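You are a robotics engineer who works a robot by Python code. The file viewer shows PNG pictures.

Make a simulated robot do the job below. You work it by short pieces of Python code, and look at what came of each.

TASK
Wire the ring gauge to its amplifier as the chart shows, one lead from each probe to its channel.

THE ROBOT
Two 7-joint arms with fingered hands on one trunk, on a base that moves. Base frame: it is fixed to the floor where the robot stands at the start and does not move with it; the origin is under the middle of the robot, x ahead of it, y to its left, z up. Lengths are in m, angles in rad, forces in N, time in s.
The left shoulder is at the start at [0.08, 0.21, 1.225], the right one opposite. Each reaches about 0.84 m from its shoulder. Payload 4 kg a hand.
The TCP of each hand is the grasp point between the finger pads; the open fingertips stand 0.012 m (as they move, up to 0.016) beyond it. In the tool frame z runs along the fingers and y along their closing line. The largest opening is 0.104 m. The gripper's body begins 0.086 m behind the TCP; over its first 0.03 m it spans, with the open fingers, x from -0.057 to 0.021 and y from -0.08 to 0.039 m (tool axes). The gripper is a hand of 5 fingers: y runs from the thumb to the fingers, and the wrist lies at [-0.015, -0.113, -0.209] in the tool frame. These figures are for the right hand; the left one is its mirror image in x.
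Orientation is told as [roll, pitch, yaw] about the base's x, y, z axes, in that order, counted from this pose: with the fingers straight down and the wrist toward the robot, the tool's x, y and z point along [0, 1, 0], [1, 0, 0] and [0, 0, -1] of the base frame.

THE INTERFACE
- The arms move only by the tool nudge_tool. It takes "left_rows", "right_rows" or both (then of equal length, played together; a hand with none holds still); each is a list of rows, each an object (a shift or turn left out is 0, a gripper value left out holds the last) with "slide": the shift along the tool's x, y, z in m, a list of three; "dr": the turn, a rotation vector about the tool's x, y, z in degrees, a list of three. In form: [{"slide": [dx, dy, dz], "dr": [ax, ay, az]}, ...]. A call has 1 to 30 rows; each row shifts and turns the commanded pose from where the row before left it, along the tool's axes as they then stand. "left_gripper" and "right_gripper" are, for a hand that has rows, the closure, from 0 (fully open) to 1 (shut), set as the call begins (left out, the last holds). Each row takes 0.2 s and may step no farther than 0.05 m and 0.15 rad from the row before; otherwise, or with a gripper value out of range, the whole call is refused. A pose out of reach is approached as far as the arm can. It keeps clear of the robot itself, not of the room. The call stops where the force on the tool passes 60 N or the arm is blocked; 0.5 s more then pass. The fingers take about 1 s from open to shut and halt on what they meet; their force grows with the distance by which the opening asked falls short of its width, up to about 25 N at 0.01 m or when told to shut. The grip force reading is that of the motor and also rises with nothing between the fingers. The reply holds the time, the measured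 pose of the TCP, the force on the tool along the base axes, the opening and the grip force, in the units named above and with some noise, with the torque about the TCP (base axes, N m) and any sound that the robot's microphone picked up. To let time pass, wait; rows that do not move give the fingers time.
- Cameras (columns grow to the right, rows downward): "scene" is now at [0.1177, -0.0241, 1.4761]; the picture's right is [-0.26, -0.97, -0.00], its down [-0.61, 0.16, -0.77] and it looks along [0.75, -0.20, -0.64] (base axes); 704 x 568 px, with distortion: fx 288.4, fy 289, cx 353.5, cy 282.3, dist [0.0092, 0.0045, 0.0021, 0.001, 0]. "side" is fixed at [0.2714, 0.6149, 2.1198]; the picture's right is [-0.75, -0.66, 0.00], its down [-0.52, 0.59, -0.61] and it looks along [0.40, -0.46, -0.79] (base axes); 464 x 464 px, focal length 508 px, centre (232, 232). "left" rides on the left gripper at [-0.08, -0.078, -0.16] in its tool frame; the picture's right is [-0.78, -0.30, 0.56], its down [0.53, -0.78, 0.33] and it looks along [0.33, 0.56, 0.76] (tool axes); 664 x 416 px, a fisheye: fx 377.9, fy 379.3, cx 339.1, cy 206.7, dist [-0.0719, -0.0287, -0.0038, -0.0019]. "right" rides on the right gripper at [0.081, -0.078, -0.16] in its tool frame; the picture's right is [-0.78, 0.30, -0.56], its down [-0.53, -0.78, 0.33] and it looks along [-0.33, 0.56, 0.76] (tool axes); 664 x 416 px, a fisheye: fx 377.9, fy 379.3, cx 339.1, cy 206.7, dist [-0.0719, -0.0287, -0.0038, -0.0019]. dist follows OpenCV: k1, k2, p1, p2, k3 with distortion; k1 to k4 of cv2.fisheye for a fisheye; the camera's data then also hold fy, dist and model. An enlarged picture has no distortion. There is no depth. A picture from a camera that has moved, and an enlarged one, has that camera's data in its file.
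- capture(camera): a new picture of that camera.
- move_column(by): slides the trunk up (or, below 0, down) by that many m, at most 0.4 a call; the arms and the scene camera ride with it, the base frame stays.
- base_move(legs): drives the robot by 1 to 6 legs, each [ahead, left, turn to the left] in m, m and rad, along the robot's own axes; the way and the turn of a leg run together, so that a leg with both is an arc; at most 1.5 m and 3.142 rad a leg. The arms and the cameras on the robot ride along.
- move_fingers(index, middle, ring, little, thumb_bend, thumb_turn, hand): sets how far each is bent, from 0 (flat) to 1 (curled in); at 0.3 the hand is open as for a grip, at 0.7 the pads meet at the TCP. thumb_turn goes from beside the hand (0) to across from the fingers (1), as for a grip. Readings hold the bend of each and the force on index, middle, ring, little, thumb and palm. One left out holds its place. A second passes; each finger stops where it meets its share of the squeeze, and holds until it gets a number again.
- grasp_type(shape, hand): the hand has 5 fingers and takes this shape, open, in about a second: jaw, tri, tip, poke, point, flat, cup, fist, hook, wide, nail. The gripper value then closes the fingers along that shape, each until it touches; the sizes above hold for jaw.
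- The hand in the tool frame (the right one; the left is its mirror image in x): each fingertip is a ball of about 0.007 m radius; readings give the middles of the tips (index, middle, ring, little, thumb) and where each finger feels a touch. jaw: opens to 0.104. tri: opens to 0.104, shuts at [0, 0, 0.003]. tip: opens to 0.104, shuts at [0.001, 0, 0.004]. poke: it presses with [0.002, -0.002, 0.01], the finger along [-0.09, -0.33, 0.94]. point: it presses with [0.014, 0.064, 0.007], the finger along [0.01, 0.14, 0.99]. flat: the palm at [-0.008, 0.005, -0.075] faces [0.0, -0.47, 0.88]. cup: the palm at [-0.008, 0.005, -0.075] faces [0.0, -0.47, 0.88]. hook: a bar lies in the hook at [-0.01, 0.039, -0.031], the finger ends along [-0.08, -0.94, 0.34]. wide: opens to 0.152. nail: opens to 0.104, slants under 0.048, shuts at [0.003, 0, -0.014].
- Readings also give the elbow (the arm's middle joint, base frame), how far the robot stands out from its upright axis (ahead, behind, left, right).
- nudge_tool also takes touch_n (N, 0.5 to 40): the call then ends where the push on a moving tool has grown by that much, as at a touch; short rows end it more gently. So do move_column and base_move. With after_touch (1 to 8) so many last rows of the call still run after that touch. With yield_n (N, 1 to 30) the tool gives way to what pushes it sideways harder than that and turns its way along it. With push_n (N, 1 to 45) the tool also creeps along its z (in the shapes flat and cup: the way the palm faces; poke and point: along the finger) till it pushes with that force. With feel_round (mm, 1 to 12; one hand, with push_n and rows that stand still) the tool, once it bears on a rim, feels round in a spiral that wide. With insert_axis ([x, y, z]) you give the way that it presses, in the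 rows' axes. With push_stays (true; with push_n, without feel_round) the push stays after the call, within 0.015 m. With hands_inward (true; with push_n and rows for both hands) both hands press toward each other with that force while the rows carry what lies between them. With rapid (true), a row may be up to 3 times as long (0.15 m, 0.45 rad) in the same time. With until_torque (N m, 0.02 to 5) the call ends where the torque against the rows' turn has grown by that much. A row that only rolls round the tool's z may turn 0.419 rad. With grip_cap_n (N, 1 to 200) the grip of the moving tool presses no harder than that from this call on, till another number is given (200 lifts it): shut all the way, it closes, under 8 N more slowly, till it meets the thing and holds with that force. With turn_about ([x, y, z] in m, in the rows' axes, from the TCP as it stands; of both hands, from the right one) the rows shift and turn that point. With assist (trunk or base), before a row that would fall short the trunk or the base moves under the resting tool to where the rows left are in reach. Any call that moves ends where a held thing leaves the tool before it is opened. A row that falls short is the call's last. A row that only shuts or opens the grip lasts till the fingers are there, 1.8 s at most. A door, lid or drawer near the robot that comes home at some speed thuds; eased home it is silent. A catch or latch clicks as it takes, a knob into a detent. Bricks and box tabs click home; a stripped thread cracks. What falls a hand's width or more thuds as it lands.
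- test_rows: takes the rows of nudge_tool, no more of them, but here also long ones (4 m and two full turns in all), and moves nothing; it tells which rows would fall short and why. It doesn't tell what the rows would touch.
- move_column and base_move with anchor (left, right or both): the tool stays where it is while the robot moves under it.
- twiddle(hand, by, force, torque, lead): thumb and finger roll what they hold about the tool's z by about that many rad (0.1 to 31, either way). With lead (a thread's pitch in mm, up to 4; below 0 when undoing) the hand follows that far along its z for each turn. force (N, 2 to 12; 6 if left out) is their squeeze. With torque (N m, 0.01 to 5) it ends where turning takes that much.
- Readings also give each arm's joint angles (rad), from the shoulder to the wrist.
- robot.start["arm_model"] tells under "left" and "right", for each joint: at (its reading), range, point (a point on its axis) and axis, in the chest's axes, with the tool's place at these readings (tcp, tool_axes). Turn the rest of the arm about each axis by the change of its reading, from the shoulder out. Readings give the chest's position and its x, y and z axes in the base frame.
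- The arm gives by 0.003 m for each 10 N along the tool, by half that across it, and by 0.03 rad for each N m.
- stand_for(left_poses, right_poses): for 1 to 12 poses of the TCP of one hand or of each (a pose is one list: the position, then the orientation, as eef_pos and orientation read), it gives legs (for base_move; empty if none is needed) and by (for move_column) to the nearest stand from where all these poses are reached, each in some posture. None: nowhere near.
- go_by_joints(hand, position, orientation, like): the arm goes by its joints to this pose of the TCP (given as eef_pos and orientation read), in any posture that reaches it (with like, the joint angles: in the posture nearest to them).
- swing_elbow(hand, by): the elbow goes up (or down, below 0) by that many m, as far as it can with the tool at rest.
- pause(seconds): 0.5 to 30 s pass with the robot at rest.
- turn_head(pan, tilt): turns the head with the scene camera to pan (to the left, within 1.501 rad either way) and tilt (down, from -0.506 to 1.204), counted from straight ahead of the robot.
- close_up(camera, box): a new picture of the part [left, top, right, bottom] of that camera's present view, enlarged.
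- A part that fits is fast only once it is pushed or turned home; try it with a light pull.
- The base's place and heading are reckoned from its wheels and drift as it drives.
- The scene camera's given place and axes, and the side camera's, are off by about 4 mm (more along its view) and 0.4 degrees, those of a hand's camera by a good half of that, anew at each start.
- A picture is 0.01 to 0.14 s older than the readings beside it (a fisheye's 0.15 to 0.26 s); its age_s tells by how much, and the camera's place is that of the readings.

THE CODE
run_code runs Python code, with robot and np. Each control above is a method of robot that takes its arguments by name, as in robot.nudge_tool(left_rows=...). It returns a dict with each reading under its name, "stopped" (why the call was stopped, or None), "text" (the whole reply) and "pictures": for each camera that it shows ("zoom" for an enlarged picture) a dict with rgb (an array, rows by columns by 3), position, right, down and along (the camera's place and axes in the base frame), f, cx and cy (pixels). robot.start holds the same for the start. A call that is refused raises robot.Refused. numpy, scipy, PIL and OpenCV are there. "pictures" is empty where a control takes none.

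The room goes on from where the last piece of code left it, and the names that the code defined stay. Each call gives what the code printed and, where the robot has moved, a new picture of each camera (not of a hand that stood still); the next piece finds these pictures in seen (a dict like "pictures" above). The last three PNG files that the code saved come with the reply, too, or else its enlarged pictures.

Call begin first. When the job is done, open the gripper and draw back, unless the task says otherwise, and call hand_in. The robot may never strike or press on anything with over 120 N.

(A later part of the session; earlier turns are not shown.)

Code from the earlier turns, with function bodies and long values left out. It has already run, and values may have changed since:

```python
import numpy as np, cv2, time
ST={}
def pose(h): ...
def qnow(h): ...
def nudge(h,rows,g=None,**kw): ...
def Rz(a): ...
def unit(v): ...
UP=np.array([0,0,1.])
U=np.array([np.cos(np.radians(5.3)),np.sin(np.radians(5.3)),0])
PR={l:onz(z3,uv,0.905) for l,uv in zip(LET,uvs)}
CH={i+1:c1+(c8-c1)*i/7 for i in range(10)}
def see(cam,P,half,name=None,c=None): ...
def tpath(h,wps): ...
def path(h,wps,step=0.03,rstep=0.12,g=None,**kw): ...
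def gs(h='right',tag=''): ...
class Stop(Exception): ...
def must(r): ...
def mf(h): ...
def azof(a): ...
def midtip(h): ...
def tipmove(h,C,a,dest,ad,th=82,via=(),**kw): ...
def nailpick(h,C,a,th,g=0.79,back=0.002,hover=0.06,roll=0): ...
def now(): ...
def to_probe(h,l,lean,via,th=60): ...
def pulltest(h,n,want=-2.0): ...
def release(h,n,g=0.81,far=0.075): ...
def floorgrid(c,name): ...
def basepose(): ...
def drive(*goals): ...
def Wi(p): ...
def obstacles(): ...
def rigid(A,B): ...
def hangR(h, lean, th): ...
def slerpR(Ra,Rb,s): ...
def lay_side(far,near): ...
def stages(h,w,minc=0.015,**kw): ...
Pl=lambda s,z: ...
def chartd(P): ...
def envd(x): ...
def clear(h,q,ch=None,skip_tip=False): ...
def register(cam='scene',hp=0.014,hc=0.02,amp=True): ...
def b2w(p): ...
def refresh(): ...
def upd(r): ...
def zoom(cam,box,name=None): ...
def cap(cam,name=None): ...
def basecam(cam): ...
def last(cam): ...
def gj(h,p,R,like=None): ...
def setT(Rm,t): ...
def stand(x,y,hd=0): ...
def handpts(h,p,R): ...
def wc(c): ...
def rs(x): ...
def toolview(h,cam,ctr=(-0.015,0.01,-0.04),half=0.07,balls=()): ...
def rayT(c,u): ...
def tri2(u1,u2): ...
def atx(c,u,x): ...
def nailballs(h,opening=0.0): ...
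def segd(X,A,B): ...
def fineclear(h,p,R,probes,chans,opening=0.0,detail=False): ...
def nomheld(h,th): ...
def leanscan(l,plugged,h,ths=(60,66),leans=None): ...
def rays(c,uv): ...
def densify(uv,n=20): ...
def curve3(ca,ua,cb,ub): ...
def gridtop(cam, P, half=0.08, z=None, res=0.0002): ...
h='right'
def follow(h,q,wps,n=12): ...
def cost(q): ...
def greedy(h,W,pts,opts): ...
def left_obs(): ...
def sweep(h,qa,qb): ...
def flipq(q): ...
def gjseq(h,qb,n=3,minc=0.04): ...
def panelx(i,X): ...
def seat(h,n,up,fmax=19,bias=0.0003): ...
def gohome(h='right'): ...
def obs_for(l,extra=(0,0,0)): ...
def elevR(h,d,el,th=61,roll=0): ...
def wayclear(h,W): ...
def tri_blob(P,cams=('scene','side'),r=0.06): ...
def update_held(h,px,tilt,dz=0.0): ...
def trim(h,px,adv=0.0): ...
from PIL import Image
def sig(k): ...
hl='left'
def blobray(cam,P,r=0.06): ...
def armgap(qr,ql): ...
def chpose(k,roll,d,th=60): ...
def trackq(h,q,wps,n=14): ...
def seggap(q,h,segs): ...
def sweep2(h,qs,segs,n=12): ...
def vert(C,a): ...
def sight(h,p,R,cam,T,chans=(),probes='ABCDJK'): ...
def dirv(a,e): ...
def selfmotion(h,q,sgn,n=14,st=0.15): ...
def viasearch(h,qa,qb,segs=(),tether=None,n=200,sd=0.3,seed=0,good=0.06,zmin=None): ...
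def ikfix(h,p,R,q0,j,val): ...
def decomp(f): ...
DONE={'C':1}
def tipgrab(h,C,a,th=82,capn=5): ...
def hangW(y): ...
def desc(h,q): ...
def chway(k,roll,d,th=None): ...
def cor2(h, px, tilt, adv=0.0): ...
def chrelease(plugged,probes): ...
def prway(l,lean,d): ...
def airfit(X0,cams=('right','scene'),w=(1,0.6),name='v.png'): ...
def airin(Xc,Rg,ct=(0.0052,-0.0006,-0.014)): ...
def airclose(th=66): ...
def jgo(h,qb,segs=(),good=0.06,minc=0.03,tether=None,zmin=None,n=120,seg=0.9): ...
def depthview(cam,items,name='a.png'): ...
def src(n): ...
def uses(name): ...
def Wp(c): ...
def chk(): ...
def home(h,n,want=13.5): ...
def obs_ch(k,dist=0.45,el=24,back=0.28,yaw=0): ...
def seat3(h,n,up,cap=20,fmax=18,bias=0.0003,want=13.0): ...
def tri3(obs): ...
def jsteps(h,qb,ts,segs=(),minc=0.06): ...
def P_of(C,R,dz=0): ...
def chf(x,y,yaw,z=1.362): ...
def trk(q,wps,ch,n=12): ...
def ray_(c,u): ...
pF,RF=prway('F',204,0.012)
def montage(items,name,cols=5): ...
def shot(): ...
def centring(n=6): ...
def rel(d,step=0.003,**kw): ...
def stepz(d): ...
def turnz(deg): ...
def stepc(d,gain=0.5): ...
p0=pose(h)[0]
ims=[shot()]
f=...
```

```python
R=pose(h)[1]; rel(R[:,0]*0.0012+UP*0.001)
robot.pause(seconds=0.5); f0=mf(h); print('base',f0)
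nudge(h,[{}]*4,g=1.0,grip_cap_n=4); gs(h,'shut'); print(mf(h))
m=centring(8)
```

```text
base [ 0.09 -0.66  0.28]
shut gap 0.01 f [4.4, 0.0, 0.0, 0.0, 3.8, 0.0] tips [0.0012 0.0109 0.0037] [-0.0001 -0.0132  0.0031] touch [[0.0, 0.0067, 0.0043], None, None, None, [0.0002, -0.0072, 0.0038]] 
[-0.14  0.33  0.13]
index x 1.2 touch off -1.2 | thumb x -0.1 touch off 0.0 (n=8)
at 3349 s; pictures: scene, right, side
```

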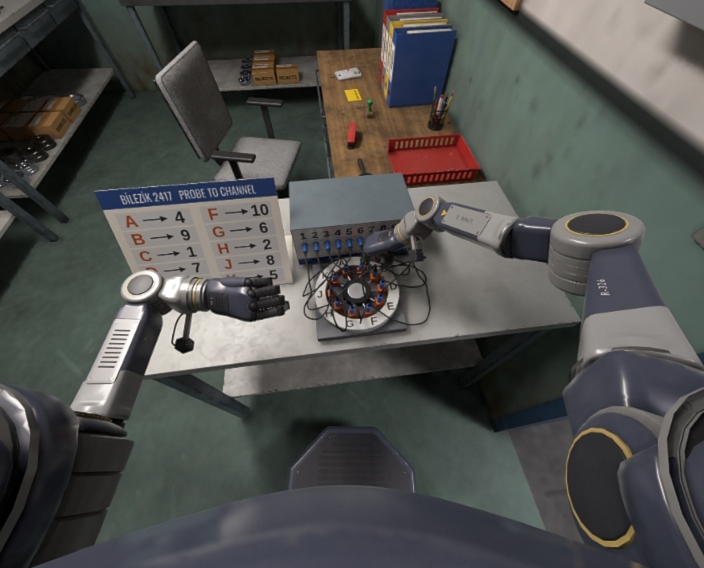

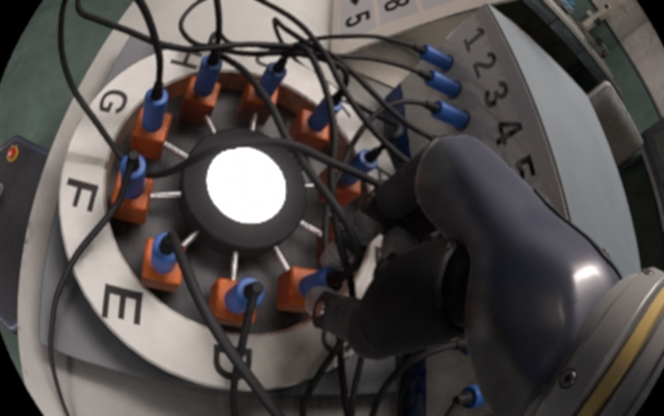

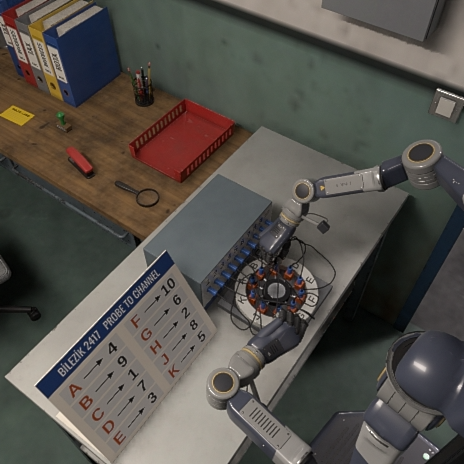

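```python
nudge(h,[{}]*3,g=0.82); R=pose(h)[1]; rel(-R[:,0]*0.0011-R[:,1]*0.0008)
nudge(h,[{}]*4,g=1.0,grip_cap_n=4); m=centring(6); print(mf(h))
def steps(d):
    f=mf(h); s=np.array([f[0],f[1],0]); k=np.linalg.norm(s)
    lat=s/k*min(0.0006,(k-1.0)*0.0004) if k>1.0 else np.zeros(3)
    r=nudge(h,[{'slide':[float(x) for x in pose(h)[1].T@(UP*d+lat)]},{},{}])
    f=mf(h); T=np.array(ST['right_fingertips']); print('z %.1f'%((pose(h)[0]-p0)[2]*1e3),np.round(f,1),'tips x',T[0][0],T[4][0],ST['right_finger forces'][0],r.get('heard') or '')
    return f,T,r
p0=pose(h)[0]
nudge(h,[{}],g=1.0,grip_cap_n=14)
for i in range(12):
    f,T,r=steps(-0.002 if i<4 else -0.0015)
    if f[2]>17 or abs(T[4][0])>0.0045 or abs(T[0][0])>0.005 or (p0-pose(h)[0])[2]>0.008: break
ims=[shot()]
for i in range(6):
    f,T,r=stepc(min(0.005,max(0.001,(f[2]-1.5)/1800)),0)
    if f[2]<2.5: break
nudge(h,[{}]*3,g=0.82); gs(h); print(mf(h))
robot.pause(seconds=1); basecam('left'); ims.append(shot()); Image.fromarray(np.hstack(ims)).save('a.png')
```

```text
index x 1.0 touch off 0.1 | thumb x 0.0 touch off -0.1 (n=6)
[0.8  1.81 0.33]
z -0.5 [1.  1.6 2.8] tips x 0.005 -0.0003 13.2 
z -1.1 [0.5 1.5 4.8] tips x 0.005 -0.0005 13.4 
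z -1.3 [-0.   1.6  8. ] tips x 0.005 -0.0012 14.1 
z -1.6 [ 0.1  0.4 11. ] tips x 0.005 -0.0012 14.3 
z -1.8 [-0.6  0.7 13. ] tips x 0.005 -0.0012 14.5 
z -2.1 [-0.7  0.3 14.8] tips x 0.005 -0.0012 14.6 
z -2.3 [-1.4  0.  16.4] tips x 0.005 -0.0012 14.9 
z -2.8 [-1.2 -0.3 18.6] tips x 0.0044 -0.0012 15.1 
z -2.2 Fz 12.7 side 1.0 e 0.3 tips x 0.0044 -0.0012 14.7 
z -1.8 Fz 3.9 side 1.5 e 0.1 tips x 0.0055 -0.0014 13.5 
z -1.6 Fz 1.3 side 2.7 e -0.1 tips x 0.0055 -0.0014 13.2 
 gap 0.0171 f [0.0, 0.0, 0.0, 0.0, 0.0, 0.0] tips [0.0003 0.0168 0.0039] [ 0.0007 -0.0176  0.0036] touch None 
[0.44 0.82 0.79]
at 3366 s; pictures: scene, right, side, a.png
```

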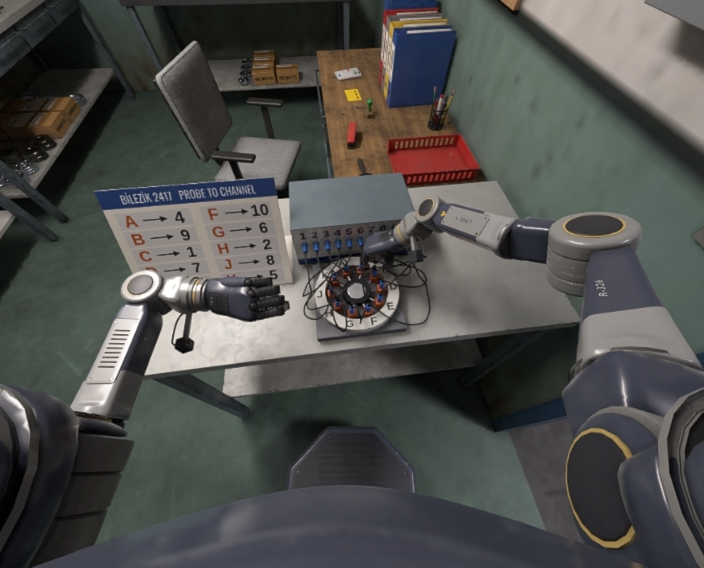

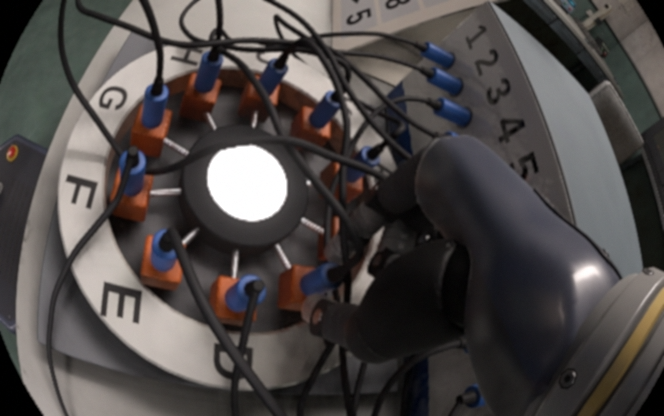

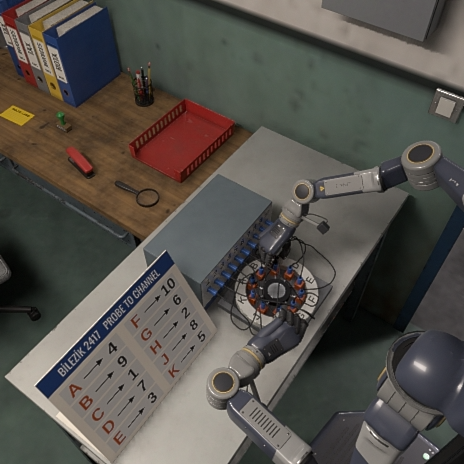

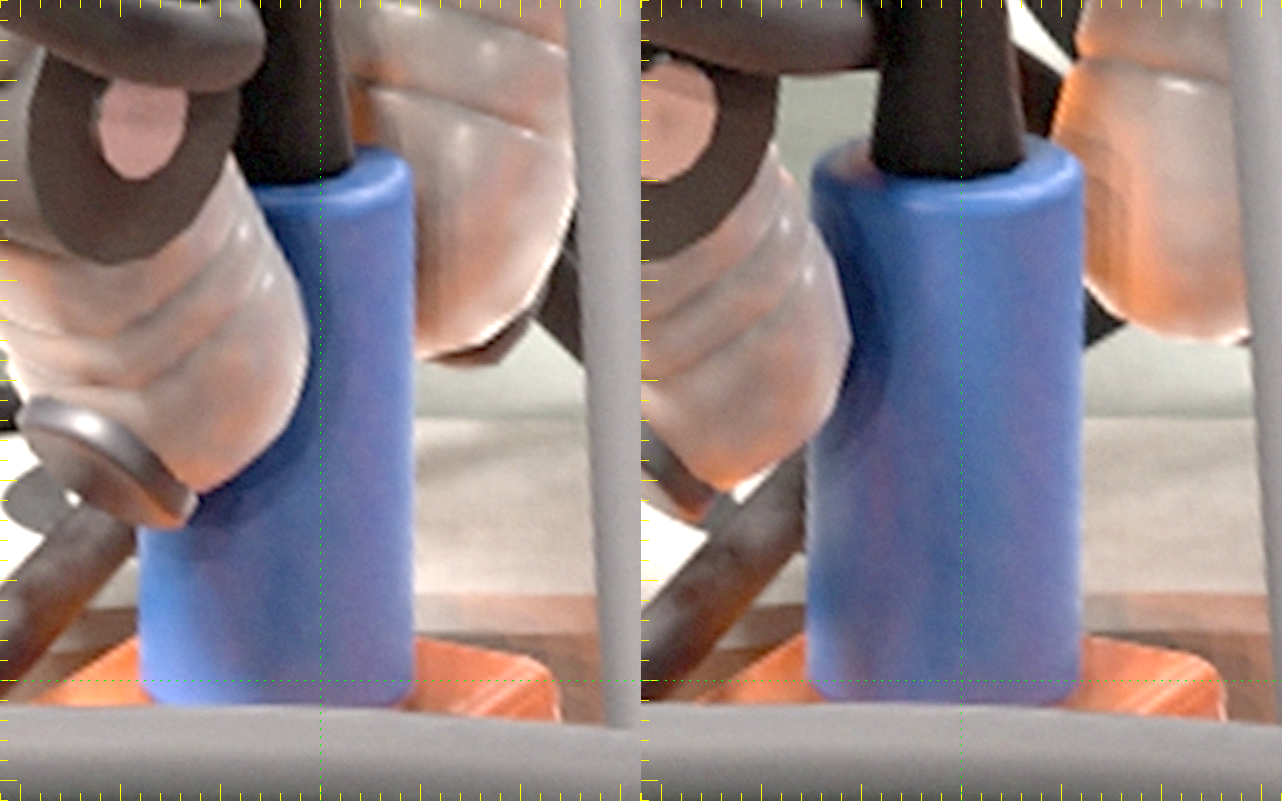

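```python
for i in range(4):
    r=rel(UP*0.014,step=0.0035,touch_n=2.5); print(pose(h)[0],mf(h),r['stopped'])
    if r['stopped']: break
for c in ['right','left','scene','side']: basecam(c)
c=see('scene',PR['C']+UP*0.05,0.08,name='b.png')
cr_=see('right',PR['C']+UP*0.05,0.06,name='c.png')
Image.fromarray(shot()).save('a.png')
```

```text
[ 0.7182 -0.091   0.934 ] [0.21 0.02 0.2 ] None
[ 0.7177 -0.0922  0.9478] [ 0.07 -0.04 -0.23] None
[ 0.7169 -0.0933  0.9639] [ 0.04 -0.28  0.3 ] None
[ 0.7174 -0.0908  0.9767] [-0.44  0.26 -0.3 ] None
at 3371 s; pictures: scene, right, side, b.png, c.png, a.png
```

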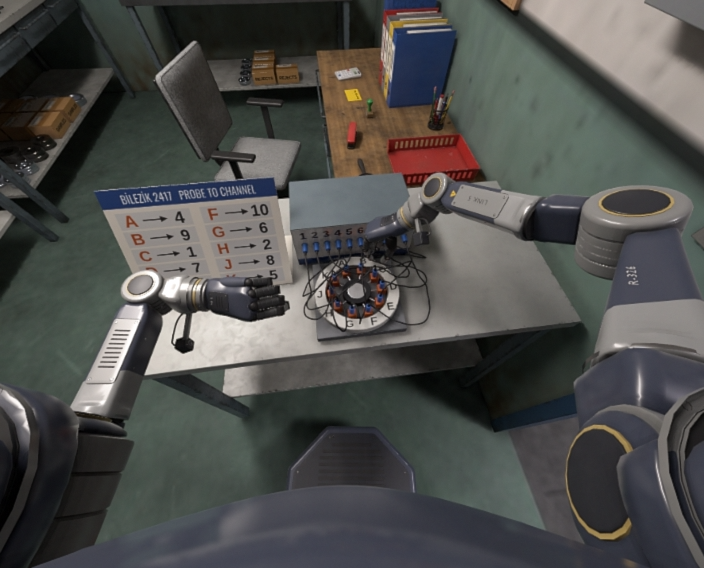

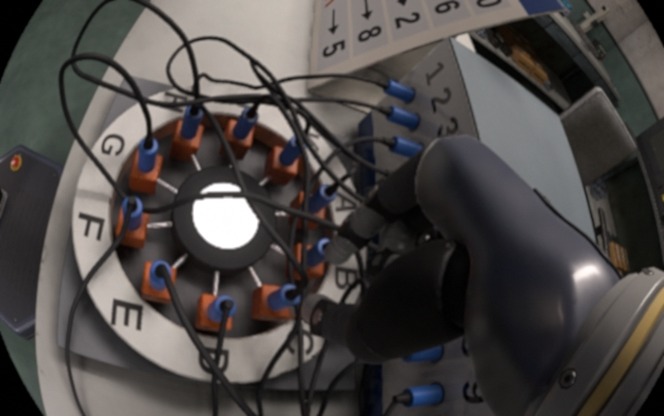

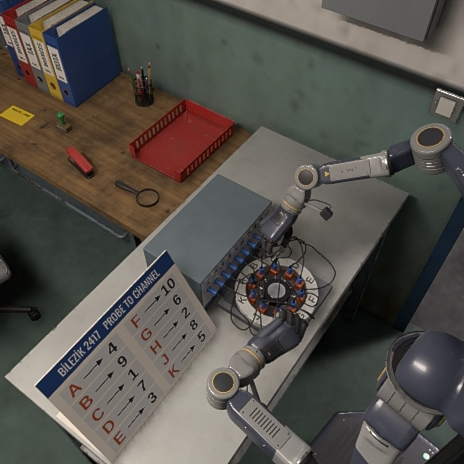

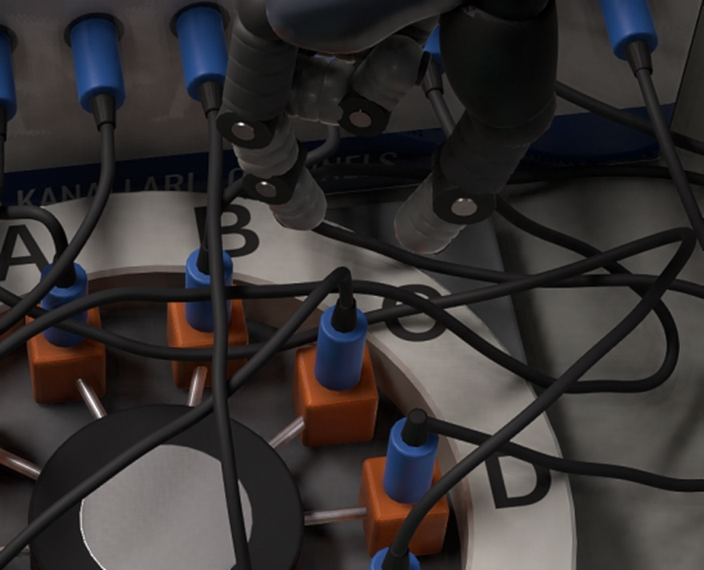

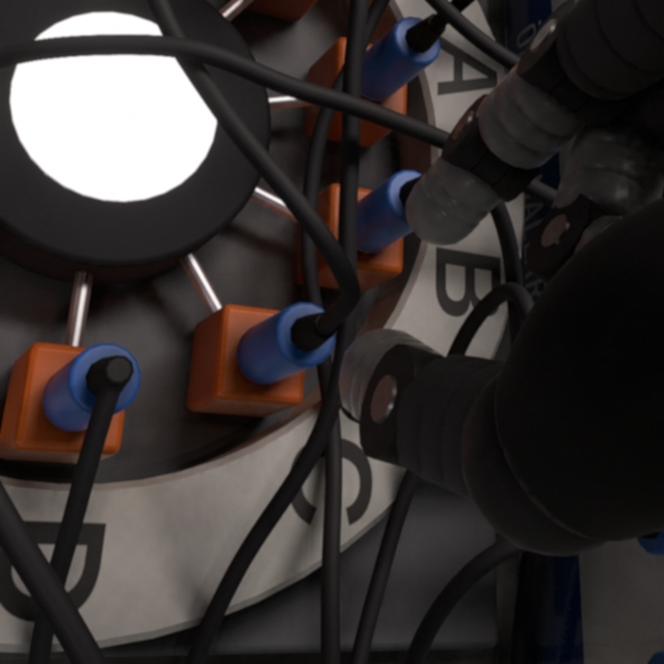

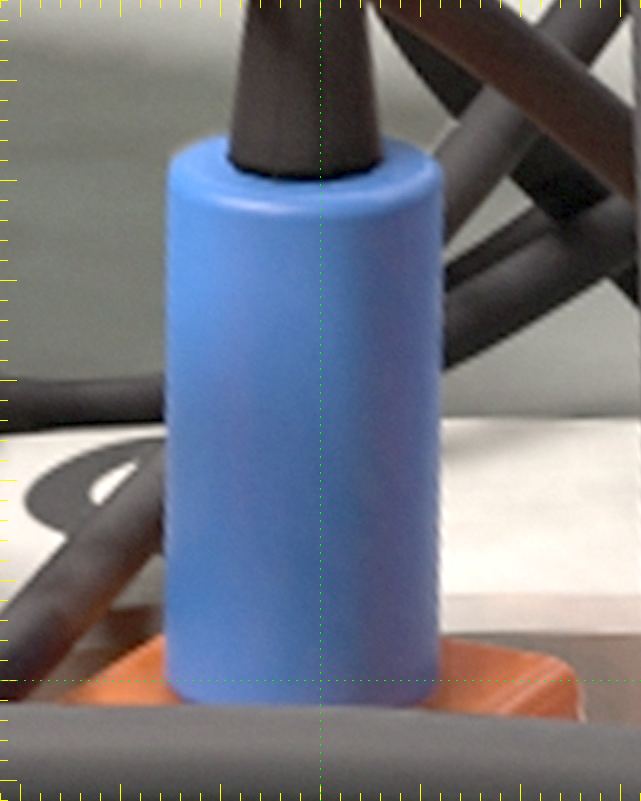

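```python
p,R=pose(h)
Rv=Rz(14)@RF
W=[(p+UP*0.08,R),(np.array([0.66,-0.24,1.09]),slerpR(R,Rv,0.4)),(np.array([0.58,-0.30,1.04]),Rv),(np.array([0.57,-0.31,0.975]),Rv)]
t=tpath(h,W); print(t); r=trackq(h,qnow(h),W); print([clear(h,q) for q in r[0]] if r[0] else r)
if 'every' in t:
    must(path(h,W,step=0.012,rstep=0.08,touch_n=2.5))
    robot.pause(seconds=0.5)
    for c in ['right','left','scene','side']: basecam(c)
    montage([('right',PR[l],UP,l) for l in 'ABCDEFGHJK'],'a.png')
```

```text
every row is in reach
[(0.094, 'amp', 3), (0.156, 'cab', 9), (0.131, 'wall', 9), (0.108, 'table', 5)]
right at [ 0.5708 -0.3117  0.9752] err mm 1.9 F [0.39 0.14 1.1 ] gap 0.0166 q [ 1.44  0.92 -1.72  1.02 -0.79  1.54 -0.15] stop: None
at 3390 s; pictures: scene, right, side, a.png
```

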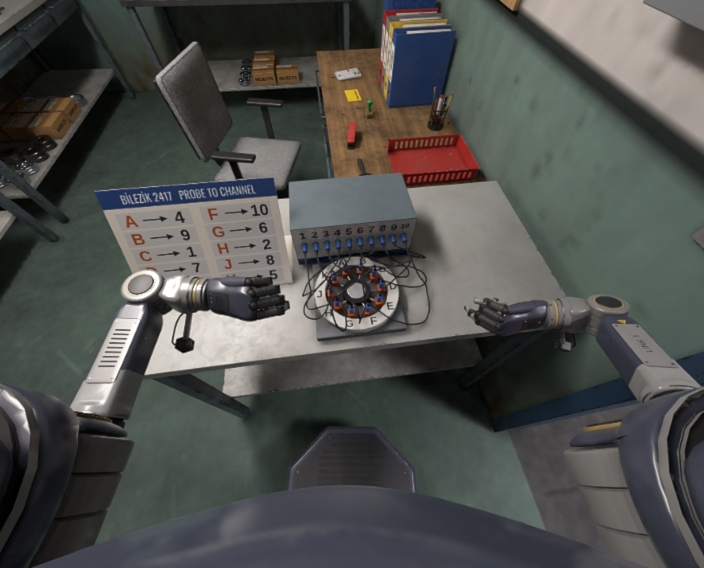

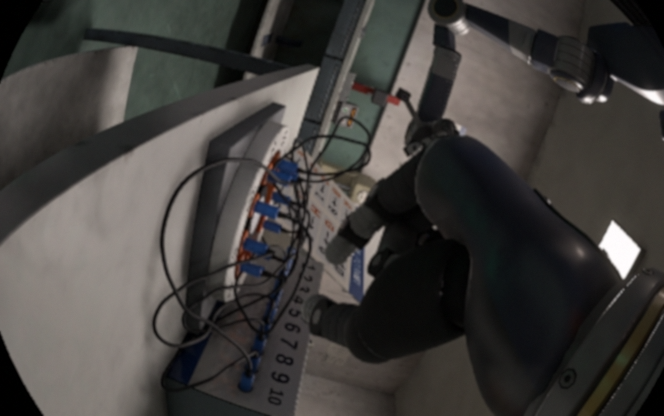

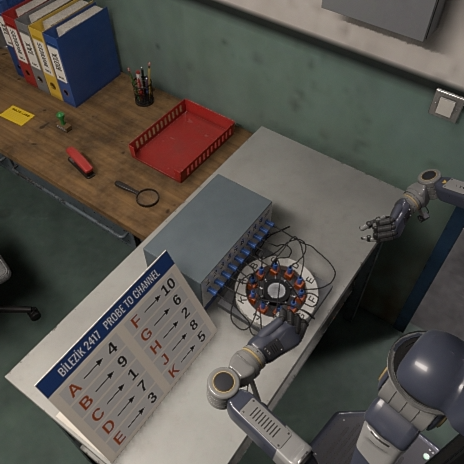

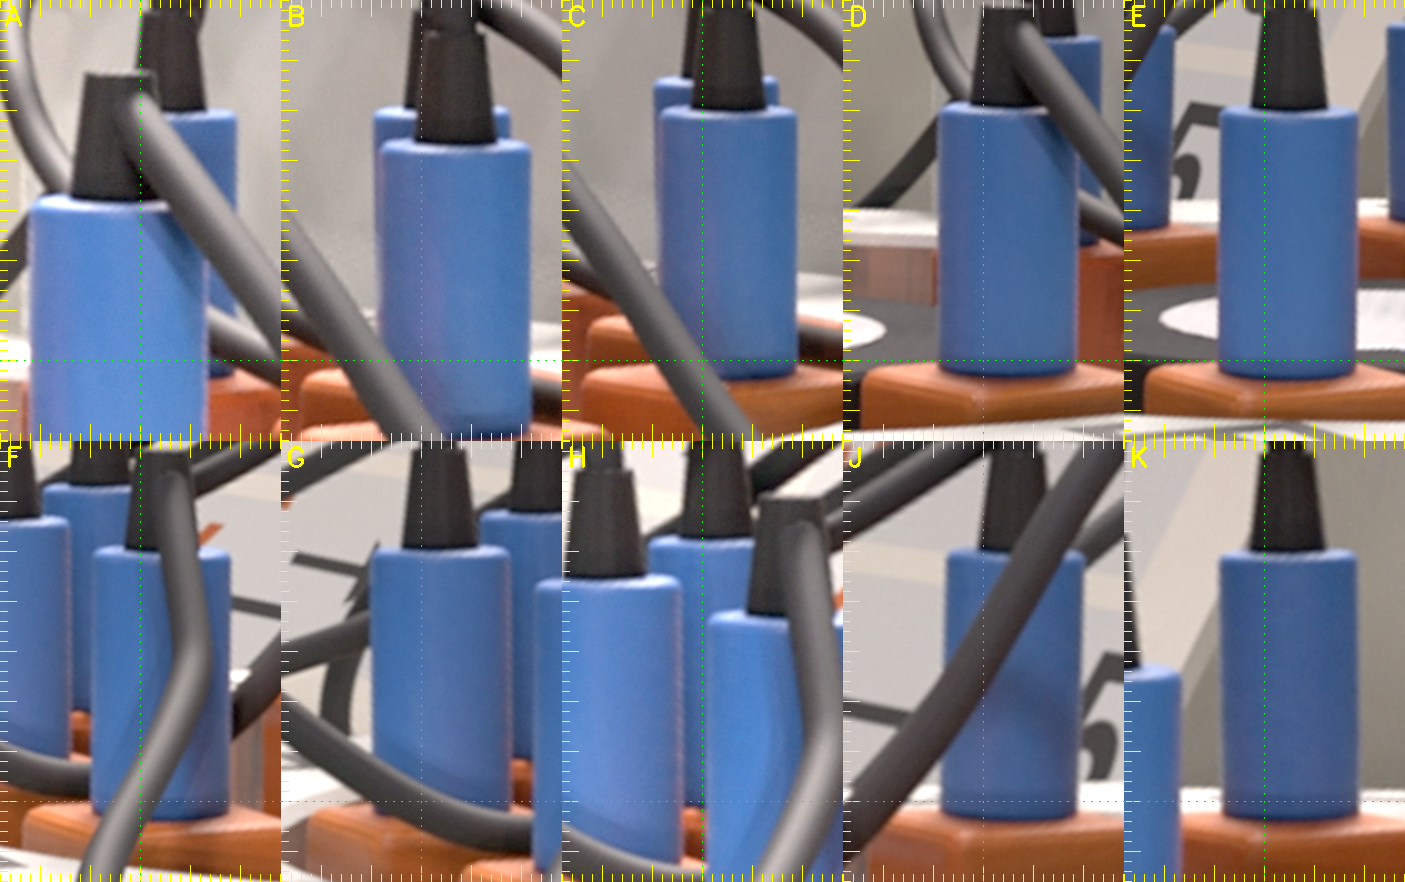

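```python
p,R=pose(h); pl,Rl_=pose(hl)
Wr_=[(p+UP*0.1,R),(np.array([0.52,-0.32,1.14]),R)]
Wl_=[(pl+UP*0.06+np.array([-0.02,0.02,0]),Rl_),(np.array([0.46,0.20,1.2]),Rl_)]
print(tpath(h,Wr_),'|',tpath(hl,Wl_))
r=trackq(h,qnow(h),Wr_); print([clear(h,q) for q in r[0]] if r[0] else r)
r=trackq(hl,qnow(hl),Wl_); print([clear(hl,q) for q in r[0]] if r[0] else r)
try:
    must(path(h,Wr_,step=0.015,touch_n=3)); must(path(hl,Wl_,step=0.015,touch_n=3))
    nudge(h,[{}]*4,g=0.0); nudge(hl,[{}]*4,g=0.0)
except Stop as e: print('STOP',e)
robot.pause(seconds=3)
for c in ['scene','side']: basecam(c)
c=see('scene',np.array([0.70,-0.05,0.93]),0.21,name='a.png')
c=see('side',np.array([0.70,-0.05,0.93]),0.21,name='b.png')
montage([('side',CH[k],-U,str(k)) for k in range(1,11)],'c.png')
print(ST['right_finger_gap'],ST['left_finger_gap'],DONE)
```

```text
every row is in reach | every row is in reach
[(0.118, 'wall', 9), (0.114, 'wall', 9)]
[(0.241, 'table', 5), (0.295, 'table', 8)]
right at [ 0.5193 -0.3189  1.1395] err mm 1.4 F [0.49 0.15 0.8 ] gap 0.0166 q [ 1.74  1.16 -1.64  1.54 -0.67  1.56  0.22] stop: None
left at [0.4588 0.2005 1.199 ] err mm 1.7 F [0.09 0.11 0.6 ] gap 0.0066 q [ 1.86  0.76 -1.38  1.85  2.39 -1.8  -2.07] stop: None
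0.0965 0.0973 {'C': 1, 'H': 2, 'E': 3, 'A': 4, 'K': 5, 'G': 6, 'D': 7, 'J': 8, 'B': 9, 'F': 10}
at 3433 s; pictures: scene, right, left, side, a.png, b.png, c.png
```

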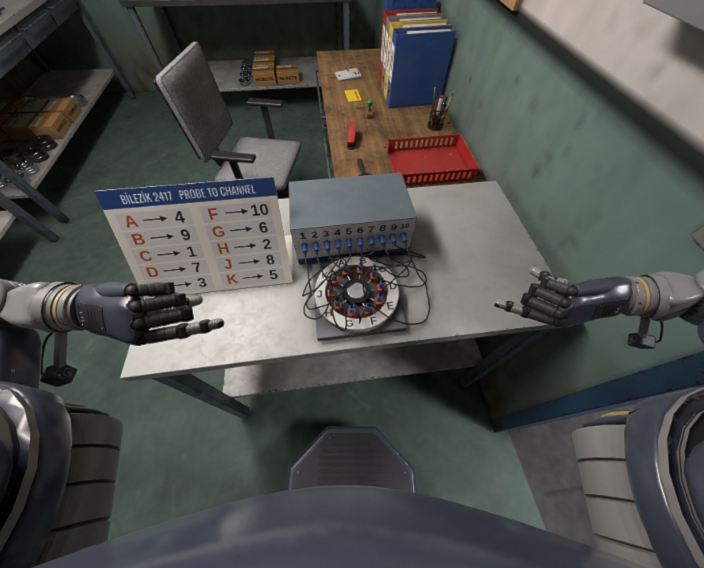

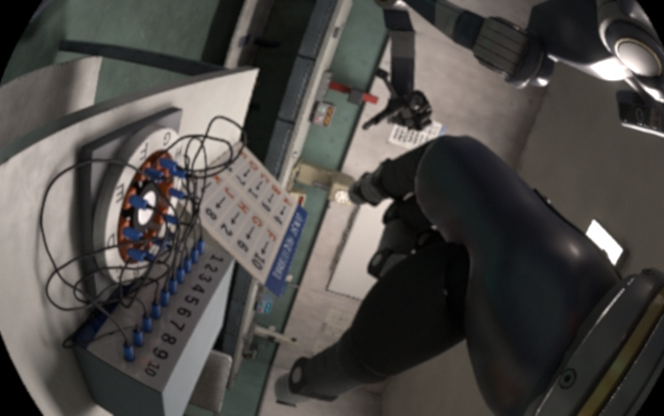

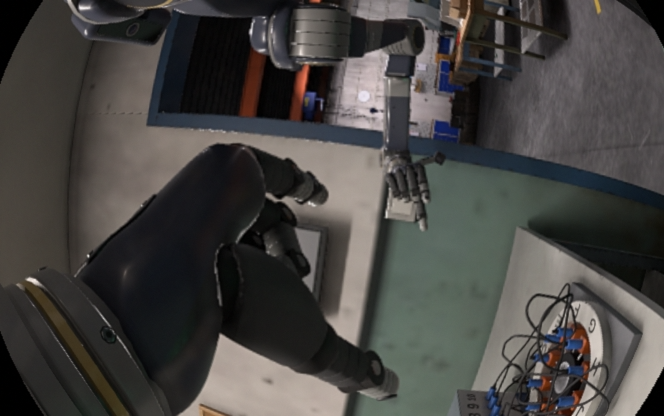

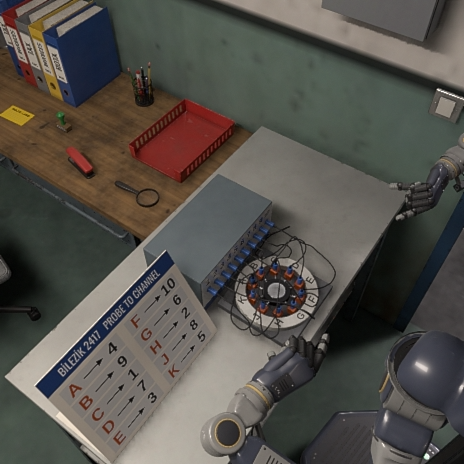

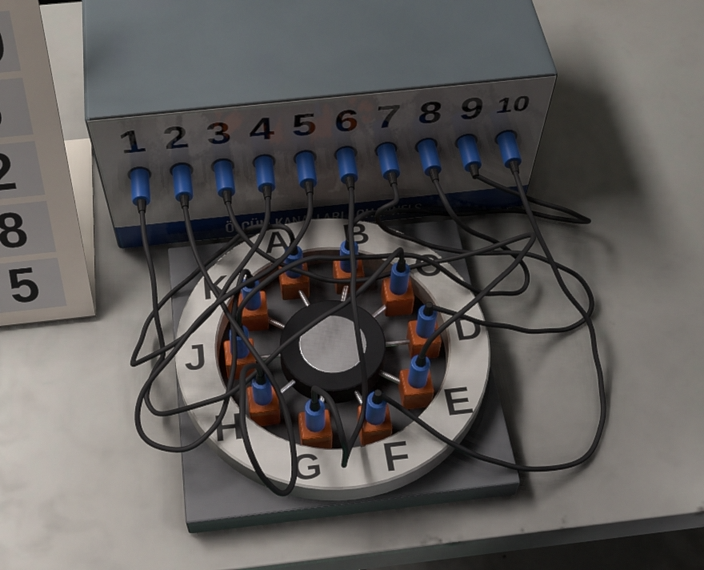

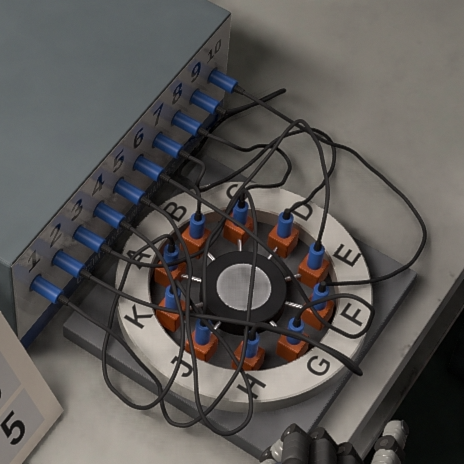

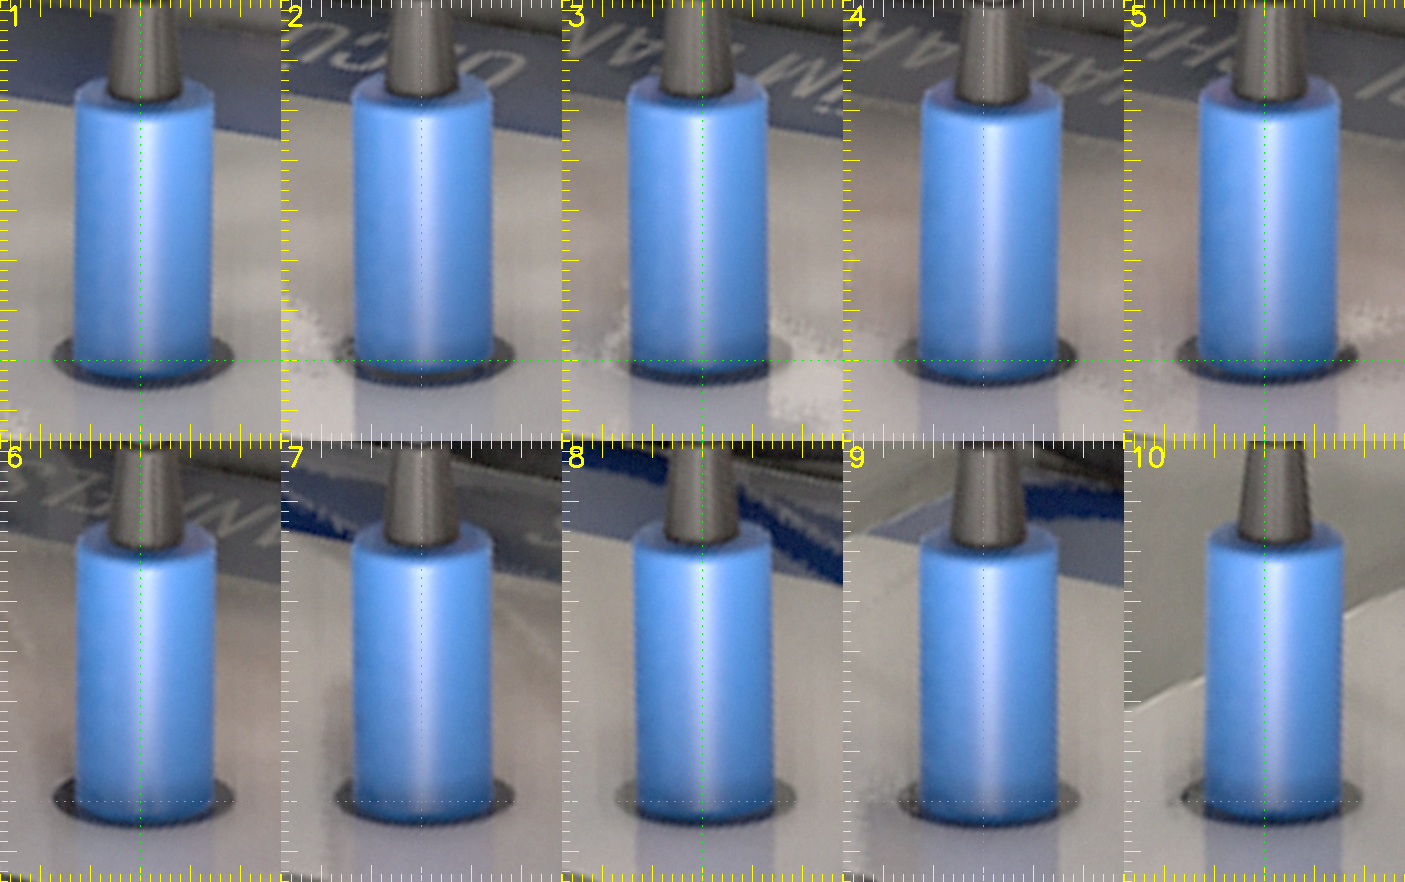

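```python
from PIL import Image
r1 = robot.capture(camera="scene")
r2 = robot.capture(camera="side")
Image.fromarray(r1["pictures"]["scene"]["rgb"]).save("final_scene.png")
Image.fromarray(r2["pictures"]["side"]["rgb"]).save("final_side.png")
print(r1["text"][:1500])
```

```text
taken
at 3435 s; pictures: final_scene.png, final_side.png
```

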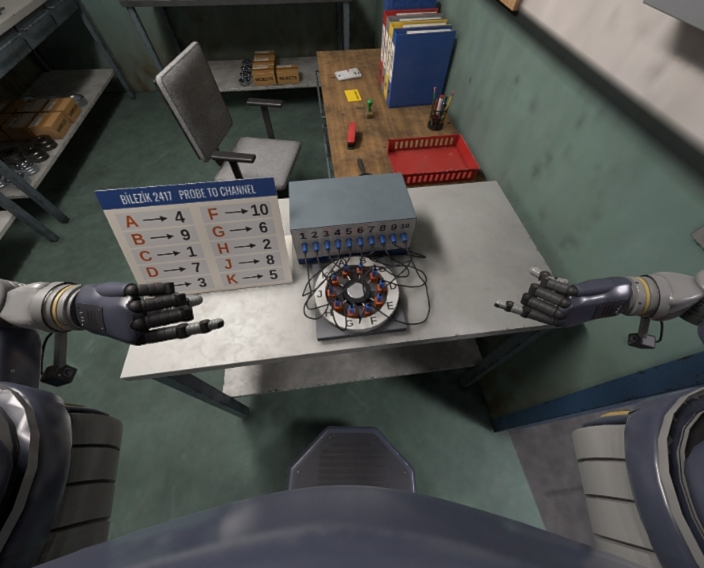

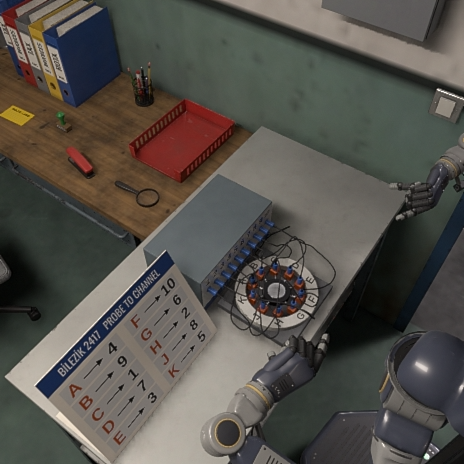

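Request:
hand_in()

```text
Handed in.
```

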